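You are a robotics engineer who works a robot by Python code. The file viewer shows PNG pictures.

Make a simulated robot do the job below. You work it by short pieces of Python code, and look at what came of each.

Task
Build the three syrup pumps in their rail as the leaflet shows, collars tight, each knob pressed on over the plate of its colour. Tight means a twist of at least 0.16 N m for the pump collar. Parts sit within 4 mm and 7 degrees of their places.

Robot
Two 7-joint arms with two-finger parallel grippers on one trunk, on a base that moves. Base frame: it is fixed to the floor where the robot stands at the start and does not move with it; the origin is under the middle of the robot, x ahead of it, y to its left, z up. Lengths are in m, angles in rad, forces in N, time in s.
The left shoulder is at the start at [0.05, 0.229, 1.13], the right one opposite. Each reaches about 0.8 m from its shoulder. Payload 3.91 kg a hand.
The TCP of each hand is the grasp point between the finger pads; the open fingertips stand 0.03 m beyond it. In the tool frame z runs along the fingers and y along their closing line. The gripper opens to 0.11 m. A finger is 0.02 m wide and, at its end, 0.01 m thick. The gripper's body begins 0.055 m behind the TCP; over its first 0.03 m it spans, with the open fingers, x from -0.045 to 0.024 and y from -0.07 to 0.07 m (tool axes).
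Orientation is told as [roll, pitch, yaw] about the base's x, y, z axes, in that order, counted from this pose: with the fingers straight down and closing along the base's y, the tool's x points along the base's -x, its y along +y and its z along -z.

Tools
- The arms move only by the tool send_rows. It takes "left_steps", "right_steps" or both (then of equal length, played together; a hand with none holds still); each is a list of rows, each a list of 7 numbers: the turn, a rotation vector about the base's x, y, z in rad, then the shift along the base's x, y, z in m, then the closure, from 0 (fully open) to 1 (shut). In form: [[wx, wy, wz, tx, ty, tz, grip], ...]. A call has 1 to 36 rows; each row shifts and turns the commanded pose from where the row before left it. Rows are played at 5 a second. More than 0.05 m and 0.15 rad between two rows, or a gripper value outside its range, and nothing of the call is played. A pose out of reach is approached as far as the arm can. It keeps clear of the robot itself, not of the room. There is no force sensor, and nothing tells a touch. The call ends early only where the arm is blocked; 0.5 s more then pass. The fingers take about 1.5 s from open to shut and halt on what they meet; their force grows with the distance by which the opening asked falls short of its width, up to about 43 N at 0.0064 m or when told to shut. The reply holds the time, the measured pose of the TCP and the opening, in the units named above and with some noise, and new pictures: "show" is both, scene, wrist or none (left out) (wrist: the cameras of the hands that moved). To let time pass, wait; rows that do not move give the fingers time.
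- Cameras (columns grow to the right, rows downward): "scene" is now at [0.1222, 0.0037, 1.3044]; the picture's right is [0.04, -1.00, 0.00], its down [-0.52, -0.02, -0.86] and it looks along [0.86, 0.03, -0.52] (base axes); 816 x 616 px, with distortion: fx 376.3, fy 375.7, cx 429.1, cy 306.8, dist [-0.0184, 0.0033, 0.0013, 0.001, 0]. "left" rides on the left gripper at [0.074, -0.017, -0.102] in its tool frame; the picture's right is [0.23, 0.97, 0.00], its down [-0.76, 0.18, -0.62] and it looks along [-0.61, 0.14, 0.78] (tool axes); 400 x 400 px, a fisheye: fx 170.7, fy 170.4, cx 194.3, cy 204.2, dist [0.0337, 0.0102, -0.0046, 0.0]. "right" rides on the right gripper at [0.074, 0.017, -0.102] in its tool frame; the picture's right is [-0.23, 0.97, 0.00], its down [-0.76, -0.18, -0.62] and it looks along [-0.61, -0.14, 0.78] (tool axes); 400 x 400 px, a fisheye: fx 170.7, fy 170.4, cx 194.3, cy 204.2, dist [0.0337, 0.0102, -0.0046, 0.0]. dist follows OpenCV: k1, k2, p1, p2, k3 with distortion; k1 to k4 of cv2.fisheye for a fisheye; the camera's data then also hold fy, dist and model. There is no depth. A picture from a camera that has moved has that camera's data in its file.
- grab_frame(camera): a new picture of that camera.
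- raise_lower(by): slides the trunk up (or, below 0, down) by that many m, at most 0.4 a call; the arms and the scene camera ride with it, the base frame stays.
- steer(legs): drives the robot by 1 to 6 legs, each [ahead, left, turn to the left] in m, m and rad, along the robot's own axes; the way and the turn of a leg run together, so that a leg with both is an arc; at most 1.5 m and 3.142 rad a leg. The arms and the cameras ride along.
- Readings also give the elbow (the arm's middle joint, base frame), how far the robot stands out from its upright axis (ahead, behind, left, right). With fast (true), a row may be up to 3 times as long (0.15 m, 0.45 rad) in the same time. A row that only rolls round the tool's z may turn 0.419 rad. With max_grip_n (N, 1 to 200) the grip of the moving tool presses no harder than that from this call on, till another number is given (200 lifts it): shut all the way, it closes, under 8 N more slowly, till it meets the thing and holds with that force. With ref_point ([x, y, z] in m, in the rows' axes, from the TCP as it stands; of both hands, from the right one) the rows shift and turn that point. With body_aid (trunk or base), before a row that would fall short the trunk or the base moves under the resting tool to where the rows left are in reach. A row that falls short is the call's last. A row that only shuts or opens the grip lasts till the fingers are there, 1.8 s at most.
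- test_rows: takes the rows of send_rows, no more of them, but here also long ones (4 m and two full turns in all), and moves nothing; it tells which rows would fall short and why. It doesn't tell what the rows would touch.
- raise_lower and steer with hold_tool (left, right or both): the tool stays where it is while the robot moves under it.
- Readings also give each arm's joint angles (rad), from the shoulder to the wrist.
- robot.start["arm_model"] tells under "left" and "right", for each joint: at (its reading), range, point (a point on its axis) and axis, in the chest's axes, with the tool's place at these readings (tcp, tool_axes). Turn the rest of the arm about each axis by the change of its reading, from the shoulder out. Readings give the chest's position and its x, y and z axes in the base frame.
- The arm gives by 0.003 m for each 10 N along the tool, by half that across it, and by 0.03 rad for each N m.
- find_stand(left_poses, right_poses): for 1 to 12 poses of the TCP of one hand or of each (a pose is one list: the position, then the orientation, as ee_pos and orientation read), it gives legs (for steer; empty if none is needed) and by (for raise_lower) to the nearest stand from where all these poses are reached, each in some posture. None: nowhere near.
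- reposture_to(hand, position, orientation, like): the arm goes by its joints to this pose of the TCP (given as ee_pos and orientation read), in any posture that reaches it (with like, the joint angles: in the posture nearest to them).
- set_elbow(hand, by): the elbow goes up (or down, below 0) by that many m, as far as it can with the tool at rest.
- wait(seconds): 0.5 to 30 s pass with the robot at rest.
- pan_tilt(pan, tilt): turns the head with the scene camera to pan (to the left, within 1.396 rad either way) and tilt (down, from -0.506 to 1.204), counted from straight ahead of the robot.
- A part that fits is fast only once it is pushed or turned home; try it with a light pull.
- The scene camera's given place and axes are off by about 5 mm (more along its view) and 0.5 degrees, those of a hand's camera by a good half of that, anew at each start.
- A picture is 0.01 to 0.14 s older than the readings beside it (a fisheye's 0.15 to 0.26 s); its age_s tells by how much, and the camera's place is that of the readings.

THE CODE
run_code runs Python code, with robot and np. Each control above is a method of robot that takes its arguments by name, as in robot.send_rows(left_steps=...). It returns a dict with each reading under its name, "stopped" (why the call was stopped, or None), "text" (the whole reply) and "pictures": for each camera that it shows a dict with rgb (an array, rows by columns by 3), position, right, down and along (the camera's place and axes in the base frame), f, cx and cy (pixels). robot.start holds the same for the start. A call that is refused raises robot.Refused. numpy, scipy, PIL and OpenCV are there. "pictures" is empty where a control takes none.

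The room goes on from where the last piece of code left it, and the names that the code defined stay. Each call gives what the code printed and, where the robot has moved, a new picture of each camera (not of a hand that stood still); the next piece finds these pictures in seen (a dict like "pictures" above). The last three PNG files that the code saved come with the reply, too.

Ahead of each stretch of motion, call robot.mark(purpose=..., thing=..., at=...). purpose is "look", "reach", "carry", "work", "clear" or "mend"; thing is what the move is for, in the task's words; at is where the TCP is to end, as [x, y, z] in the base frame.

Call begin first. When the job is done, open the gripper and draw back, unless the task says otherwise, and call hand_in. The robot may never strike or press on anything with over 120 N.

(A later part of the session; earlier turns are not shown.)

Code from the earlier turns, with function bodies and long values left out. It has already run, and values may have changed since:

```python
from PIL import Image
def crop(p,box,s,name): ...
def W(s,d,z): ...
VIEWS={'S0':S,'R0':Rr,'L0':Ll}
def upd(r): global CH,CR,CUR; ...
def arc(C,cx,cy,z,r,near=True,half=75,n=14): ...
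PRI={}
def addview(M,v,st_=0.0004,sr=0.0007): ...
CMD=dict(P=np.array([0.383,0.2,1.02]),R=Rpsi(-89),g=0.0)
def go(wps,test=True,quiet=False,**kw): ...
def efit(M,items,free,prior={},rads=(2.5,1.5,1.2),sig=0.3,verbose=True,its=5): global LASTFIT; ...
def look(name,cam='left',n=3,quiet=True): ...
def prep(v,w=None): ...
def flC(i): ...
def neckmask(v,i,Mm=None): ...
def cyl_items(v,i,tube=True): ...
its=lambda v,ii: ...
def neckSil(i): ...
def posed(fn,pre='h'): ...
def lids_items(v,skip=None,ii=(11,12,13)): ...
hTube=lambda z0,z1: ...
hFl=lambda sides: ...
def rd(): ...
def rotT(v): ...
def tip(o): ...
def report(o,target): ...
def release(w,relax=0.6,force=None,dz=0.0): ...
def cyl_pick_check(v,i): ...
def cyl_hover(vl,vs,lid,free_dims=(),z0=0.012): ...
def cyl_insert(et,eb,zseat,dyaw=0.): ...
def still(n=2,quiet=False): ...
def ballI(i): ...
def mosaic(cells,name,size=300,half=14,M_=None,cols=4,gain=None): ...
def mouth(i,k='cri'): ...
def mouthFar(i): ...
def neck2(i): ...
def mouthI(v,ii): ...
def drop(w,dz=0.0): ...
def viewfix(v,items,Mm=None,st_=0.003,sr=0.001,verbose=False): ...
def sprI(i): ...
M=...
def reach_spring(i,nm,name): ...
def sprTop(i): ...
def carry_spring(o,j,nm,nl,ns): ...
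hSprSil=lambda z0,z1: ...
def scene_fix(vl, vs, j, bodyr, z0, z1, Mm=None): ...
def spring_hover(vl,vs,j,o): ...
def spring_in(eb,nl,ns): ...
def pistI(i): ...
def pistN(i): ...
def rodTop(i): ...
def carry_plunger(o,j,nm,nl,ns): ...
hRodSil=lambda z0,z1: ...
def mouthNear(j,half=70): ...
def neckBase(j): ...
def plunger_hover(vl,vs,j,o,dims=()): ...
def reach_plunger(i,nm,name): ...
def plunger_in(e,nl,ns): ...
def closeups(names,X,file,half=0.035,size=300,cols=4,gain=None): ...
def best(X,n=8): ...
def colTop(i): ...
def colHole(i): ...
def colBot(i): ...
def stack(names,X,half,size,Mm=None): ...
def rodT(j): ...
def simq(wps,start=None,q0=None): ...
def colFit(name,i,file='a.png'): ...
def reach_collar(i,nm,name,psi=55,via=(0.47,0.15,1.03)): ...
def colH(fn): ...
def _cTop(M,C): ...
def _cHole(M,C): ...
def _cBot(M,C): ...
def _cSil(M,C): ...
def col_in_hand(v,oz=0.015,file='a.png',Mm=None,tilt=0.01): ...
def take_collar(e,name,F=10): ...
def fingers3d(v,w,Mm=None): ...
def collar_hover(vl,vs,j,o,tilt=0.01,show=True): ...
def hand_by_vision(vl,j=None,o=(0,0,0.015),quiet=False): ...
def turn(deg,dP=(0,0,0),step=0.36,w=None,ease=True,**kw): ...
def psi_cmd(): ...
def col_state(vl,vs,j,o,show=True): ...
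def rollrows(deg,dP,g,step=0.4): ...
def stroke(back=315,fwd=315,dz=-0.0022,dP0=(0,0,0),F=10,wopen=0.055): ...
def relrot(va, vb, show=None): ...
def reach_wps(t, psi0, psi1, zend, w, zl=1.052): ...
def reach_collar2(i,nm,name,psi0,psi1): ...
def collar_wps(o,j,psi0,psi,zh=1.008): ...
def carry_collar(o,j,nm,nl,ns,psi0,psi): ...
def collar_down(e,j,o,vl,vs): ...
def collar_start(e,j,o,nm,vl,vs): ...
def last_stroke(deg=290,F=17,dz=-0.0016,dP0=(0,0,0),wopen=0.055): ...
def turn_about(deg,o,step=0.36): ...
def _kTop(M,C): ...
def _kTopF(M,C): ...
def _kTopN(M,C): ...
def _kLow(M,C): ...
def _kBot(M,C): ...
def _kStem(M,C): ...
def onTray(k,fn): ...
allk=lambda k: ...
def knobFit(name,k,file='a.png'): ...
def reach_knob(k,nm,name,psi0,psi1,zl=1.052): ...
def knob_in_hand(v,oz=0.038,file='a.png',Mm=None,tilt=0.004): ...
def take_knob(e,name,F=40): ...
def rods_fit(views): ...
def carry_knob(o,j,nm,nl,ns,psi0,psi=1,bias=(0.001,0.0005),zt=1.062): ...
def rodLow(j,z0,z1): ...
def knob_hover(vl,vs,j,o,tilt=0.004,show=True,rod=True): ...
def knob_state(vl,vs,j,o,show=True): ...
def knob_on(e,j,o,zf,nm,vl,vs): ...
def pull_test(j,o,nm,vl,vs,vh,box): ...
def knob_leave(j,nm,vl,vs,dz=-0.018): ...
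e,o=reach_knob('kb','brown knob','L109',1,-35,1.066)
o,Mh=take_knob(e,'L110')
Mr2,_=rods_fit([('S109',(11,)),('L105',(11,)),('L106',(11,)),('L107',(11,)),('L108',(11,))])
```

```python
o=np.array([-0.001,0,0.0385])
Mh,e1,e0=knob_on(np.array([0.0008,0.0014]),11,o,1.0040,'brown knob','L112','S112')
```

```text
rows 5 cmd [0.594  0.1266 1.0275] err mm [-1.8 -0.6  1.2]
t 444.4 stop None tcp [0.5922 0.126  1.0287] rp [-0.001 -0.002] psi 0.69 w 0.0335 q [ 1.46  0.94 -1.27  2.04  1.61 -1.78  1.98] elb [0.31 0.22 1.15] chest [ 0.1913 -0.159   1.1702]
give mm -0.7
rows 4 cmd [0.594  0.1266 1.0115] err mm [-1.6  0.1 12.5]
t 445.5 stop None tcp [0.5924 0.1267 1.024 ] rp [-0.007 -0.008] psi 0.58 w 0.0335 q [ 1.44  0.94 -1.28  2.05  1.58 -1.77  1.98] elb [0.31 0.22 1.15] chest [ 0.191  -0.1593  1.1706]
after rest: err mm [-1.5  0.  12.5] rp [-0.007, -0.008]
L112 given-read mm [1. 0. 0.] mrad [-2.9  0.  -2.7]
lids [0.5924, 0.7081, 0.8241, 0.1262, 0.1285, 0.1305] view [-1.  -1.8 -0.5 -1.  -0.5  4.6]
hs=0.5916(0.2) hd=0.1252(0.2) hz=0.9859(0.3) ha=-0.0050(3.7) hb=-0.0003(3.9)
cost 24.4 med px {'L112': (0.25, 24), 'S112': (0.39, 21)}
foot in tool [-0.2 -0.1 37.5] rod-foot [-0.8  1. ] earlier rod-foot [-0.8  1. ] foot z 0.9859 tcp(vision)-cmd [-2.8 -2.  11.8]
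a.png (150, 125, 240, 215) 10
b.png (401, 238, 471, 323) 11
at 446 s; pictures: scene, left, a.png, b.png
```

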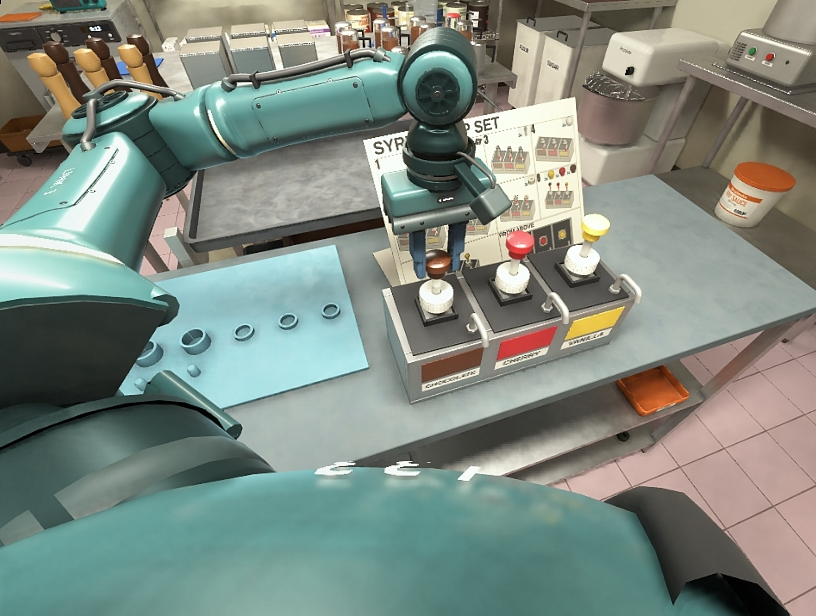

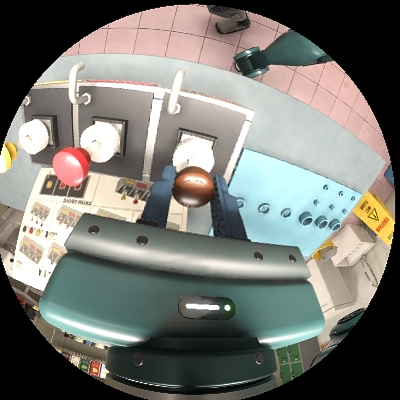

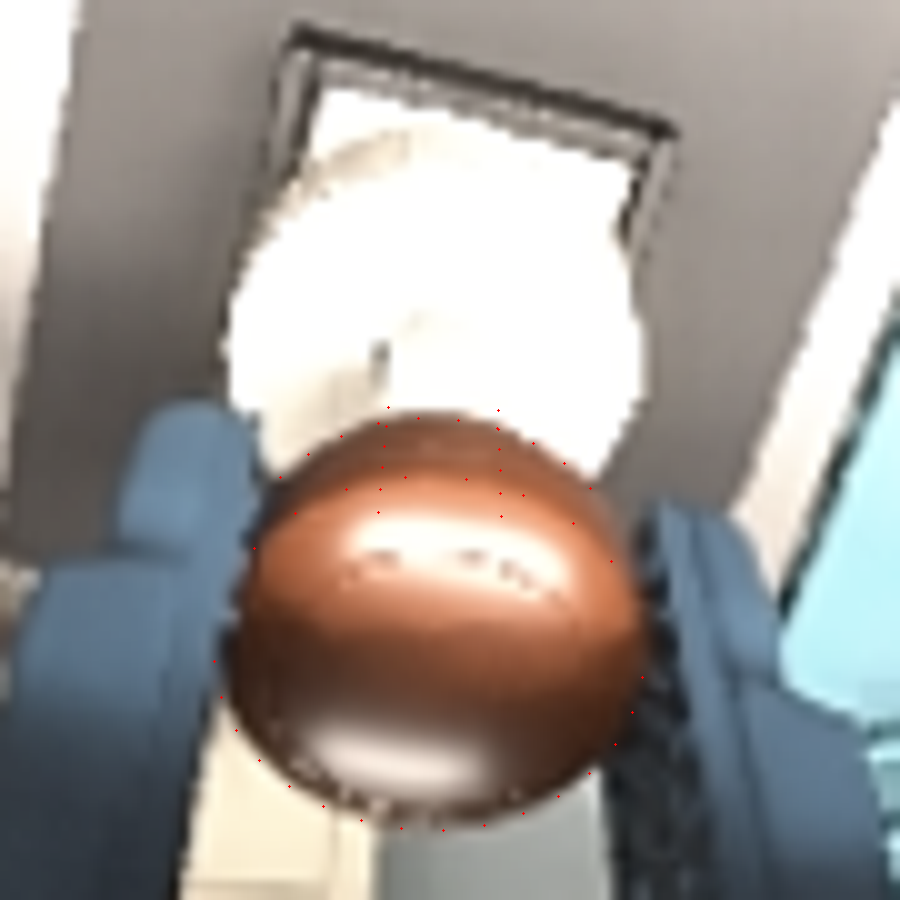

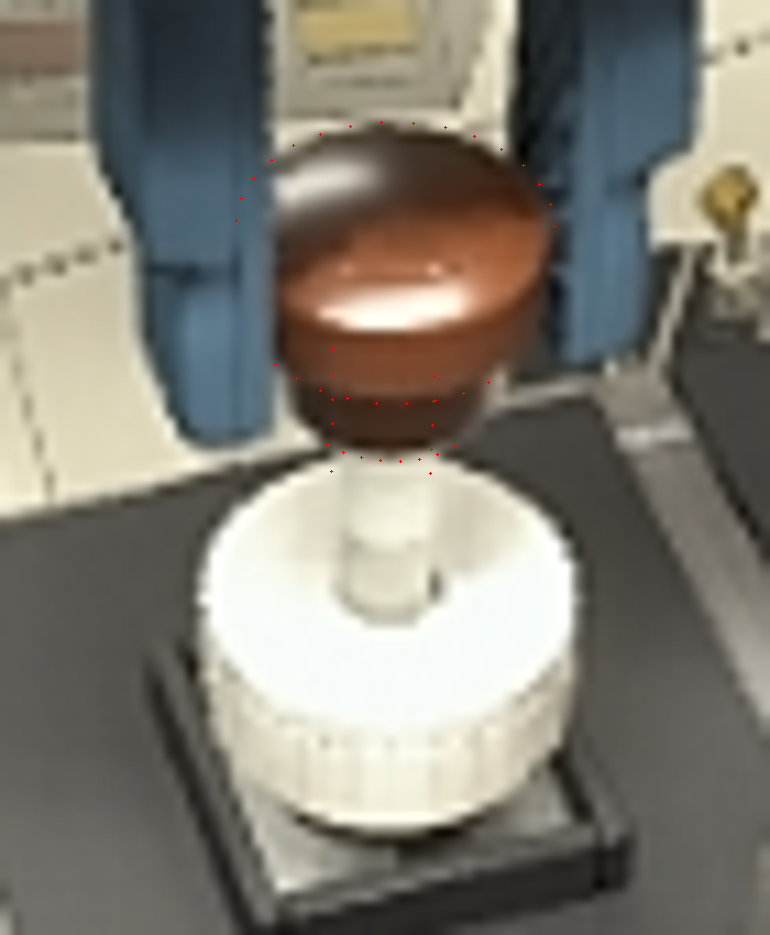

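```python
pull_test(11,o,'brown knob','L113','S113','111',(403,232,468,332))
```

```text
rows 5 cmd [0.594  0.1266 1.0397] err mm [-1.9  1.   0.7]
t 447.1 stop None tcp [0.5921 0.1276 1.0404] rp [-0.002 -0.001] psi 0.58 w 0.0335 q [ 1.48  0.93 -1.25  2.03  1.63 -1.81  1.98] elb [0.32 0.22 1.16] chest [ 0.1926 -0.1592  1.1713]
after rest: err mm [-1.9  1.   0.7] rp [-0.002, -0.001]
L113 given-read mm [1.3 0.7 0.5] mrad [ 0.5  0.4 -0.8]
lids [0.5923, 0.7081, 0.8241, 0.1261, 0.1286, 0.1306] view [-0.6 -1.8  1.2 -0.8 -0.5  4.8]
hs=0.5913(0.1) hd=0.1263(0.2) hz=1.0035(0.2) ha=-0.0052(3.7) hb=0.0007(3.9)
cost 21.7 med px {'L113': (0.25, 24), 'S113': (0.36, 21)}
foot in tool [-0.6  0.  38. ] rod-foot [-0.5 -0.2] earlier rod-foot [-0.5 -0.2] foot z 1.0035 tcp(vision)-cmd [-2.8 -0.9  1.8]
at 447 s; pictures: scene, left, a.png, b.png
```

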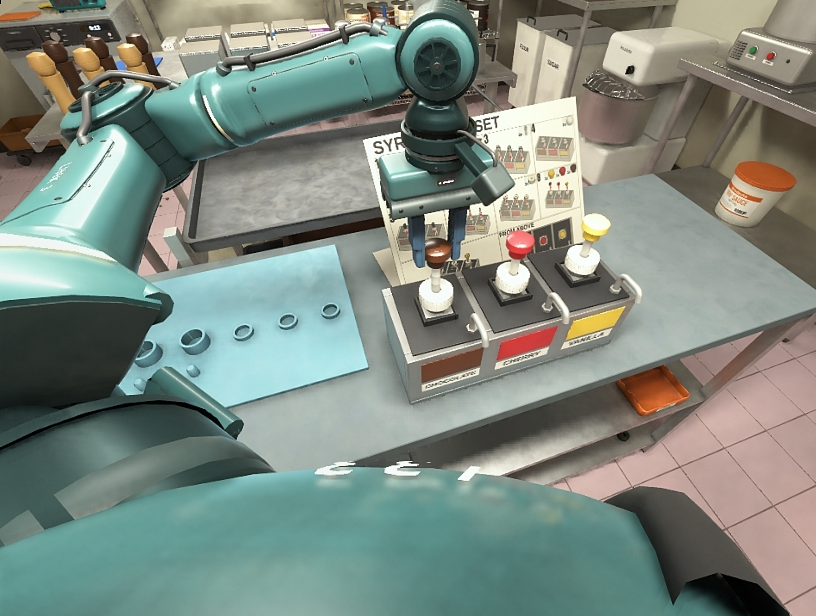

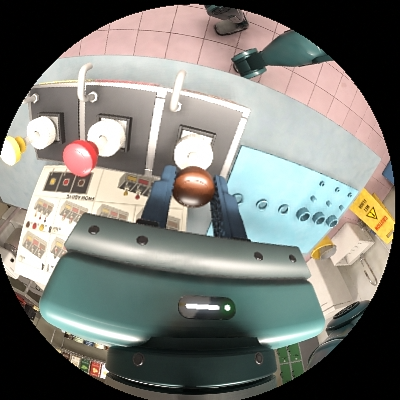

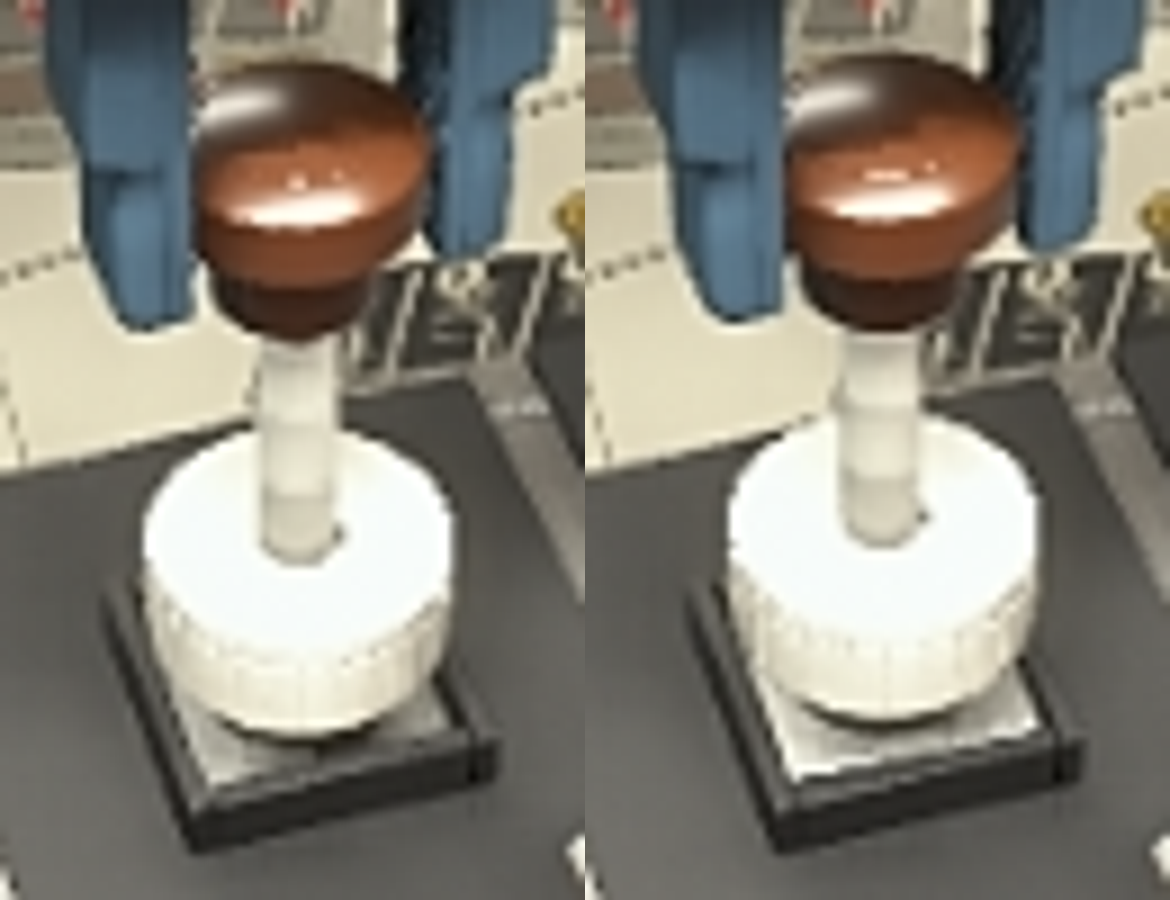

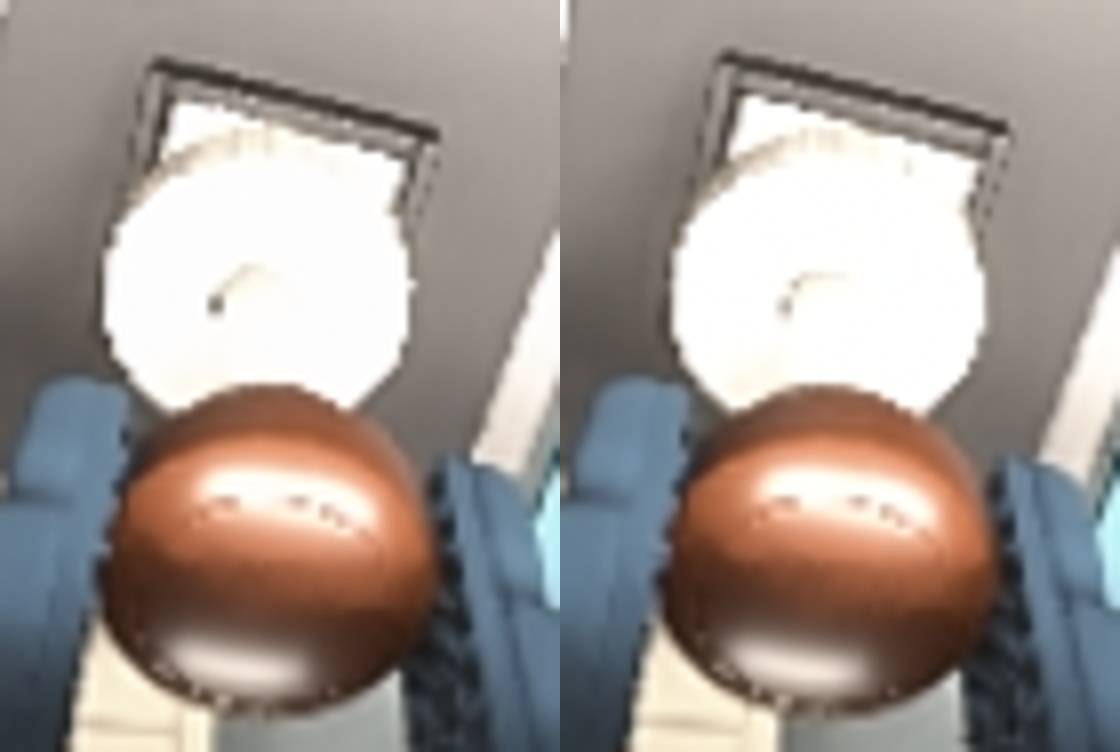

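```python
knob_leave(11,'brown knob','L114','S114',dz=-0.0188)
P=CMD['P'].copy(); robot.mark(purpose='clear',thing='brown knob',at=W(0.42,0.12,1.09).tolist())
go([dict(P=(P[0],P[1],1.078),w=0.06,v=0.025,b=0.012),dict(P=(0.42,0.12,1.09),w=0.10)],max_grip_n=200); still(2)
look('L115',n=5); look('S115','scene',n=8); prep('L115')
crop(VIEWS['S115'],(370,195,660,415),4,'a.png')
one=lambda uv:np.ones(len(uv))
Mx=dict(M); fv=addview(Mx,'S115',0.002,0.002)+addview(Mx,'L115',0.0012,0.0015); fl=['l%d%s'%(i,k) for k in 'sdyz' for i in (11,12,13)]
I0=lids_items('S115',one)+lids_items('L115',one)
Mx=efit(Mx,I0,fv+fl,dict(PRI,**{k:(0.0005 if k[-1]!='y' else 0.01) for k in fl}),rads=(2.5,1.2),verbose=False)
for j in (11,12,13): print('lid',j,[round(float(Mx['l%d%s'%(j,k)]),4) for k in 'sdz'],'yaw vs rail deg',round(float(np.degrees(Mx['l%dy'%j]-np.pi/2-M['ry'])),1))
ALL=[]
for j in (11,12,13):
    for nm,z,fs in (('collar',0.9517,(lambda M,C: arc(C,0,0,0,M['cor'],False,100,14),_cBot,_cSil)),('knob',0.986,(_kTopF,_kLow,_kBot))):
        My=dict(Mx); My.update(hs=M['p%ds'%j],hd=M['p%dd'%j],hz=z,ha=0.,hb=0.)
        I=[(v,posed(f),{}) for f in fs for v in ('S115','L115')]
        My=efit(My,I,['hs','hd','hz'],{'hs':0.002,'hd':0.002,'hz':0.002},rads=(2,1.5,1.2),verbose=False)
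        print(j,nm,'off the lid centre mm',((np.array([My['hs'],My['hd']])-[Mx['l%ds'%j],Mx['l%dd'%j]])*1e3).round(1),'z',round(My['hz'],4))
```

```text
rows 4 cmd [0.594  0.1266 1.0209] err mm [-1.2  0.1  3. ]
t 448.5 stop None tcp [0.5929 0.1267 1.0239] rp [-0.002 -0.001] psi 0.58 w 0.0335 q [ 1.44  0.94 -1.27  2.04  1.59 -1.78  1.97] elb [0.31 0.22 1.15] chest [ 0.1924 -0.1591  1.1714]
t 449.5 stop None tcp [0.5934 0.1265 1.0225] rp [-0.002 -0.001] psi 0.58 w 0.0507 q [ 1.44  0.94 -1.27  2.04  1.59 -1.78  1.97] elb [0.31 0.22 1.15] chest [ 0.1924 -0.1592  1.1714]
L114 given-read mm [-0.9  0.9 -0. ] mrad [ 0.1  0.7 -1.9]
L114 vision-cmd mm [-2.  -0.6  2. ] mrad [-2.1 -1.5 -2.7] n 76
lids [0.5923, 0.7081, 0.8241, 0.1261, 0.1284, 0.1305] view [-1.1 -0.6  0.2 -0.7 -0.6  4.8]
hs=0.5920(0.1) hd=0.1263(0.2) hz=0.9854(0.2) ha=-0.0036(3.6) hb=-0.0002(3.8)
cost 34.9 med px {'L114': (0.18, 33), 'S114': (0.38, 31)}
foot in tool [-0.7  0.1 37.3] rod-foot [-1.2 -0.2] earlier rod-foot [-1.2 -0.2] foot z 0.9854 tcp(vision)-cmd [-2.  -1.   1.7]
rows 9 cmd [0.42 0.12 1.09] err mm [-1.1 -0.3  2.6]
t 452.1 stop None tcp [0.4189 0.1197 1.0926] rp [-0.004 -0.002] psi 0.58 w 0.1001 q [ 1.64  1.54 -1.15  2.4   1.94 -1.89  1.8 ] elb [0.14 0.16 1.18] chest [ 0.1924 -0.1592  1.1717]
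after rest: err mm [-1.1 -0.3  2.6] rp [-0.004, -0.002]
L115 given-read mm [-0.   0.5  0.9] mrad [ 1.6 -3.1 -0.8]
lid 11 [0.5925, 0.1265, 0.9122] yaw vs rail deg -1.3
lid 12 [0.7081, 0.1283, 0.9122] yaw vs rail deg -1.3
lid 13 [0.824, 0.1303, 0.9121] yaw vs rail deg -1.1
11 collar off the lid centre mm [-0.4 -0.8] z 0.9526
11 knob off the lid centre mm [-0.3  0.3] z 0.9857
12 collar off the lid centre mm [-0.5 -0.6] z 0.9523
12 knob off the lid centre mm [-0.9  0.3] z 0.9861
13 collar off the lid centre mm [1.3 1.2] z 0.9511
13 knob off the lid centre mm [1. 2.] z 0.9853
at 453 s; pictures: scene, left, a.png
```

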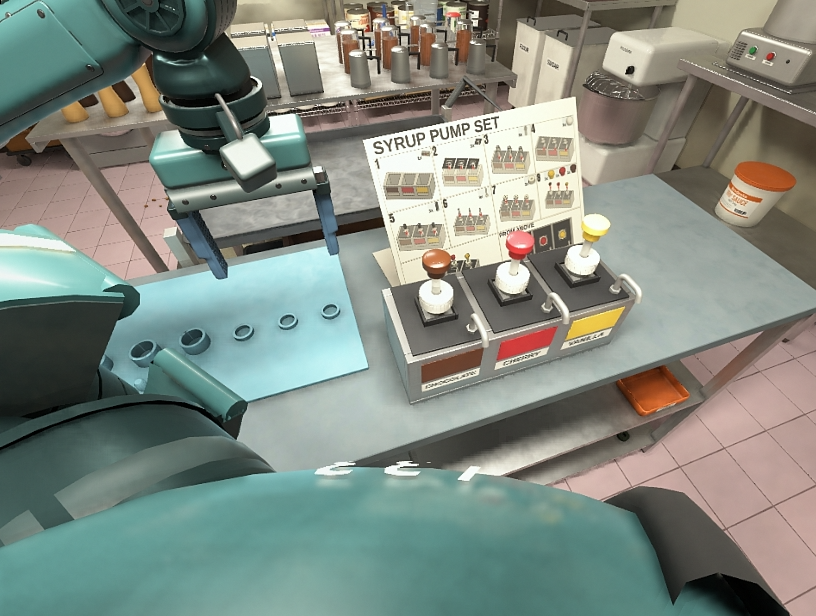

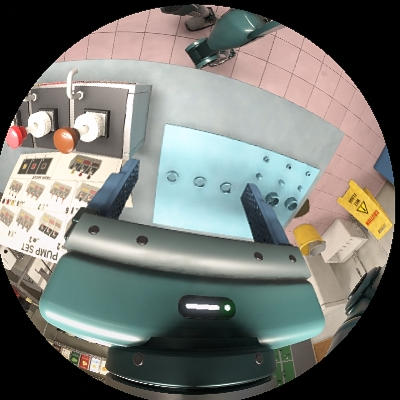

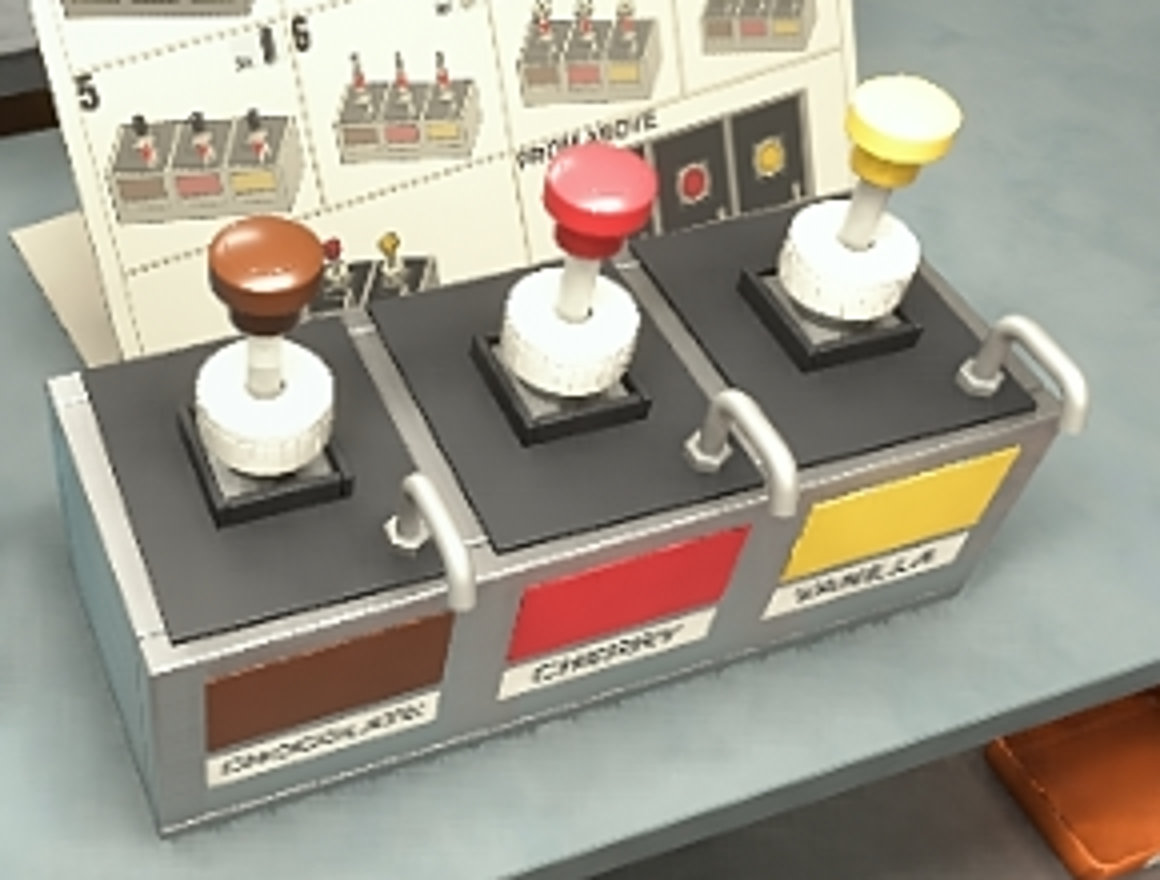

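Request:
hand_in()

```text
Handed in.
```

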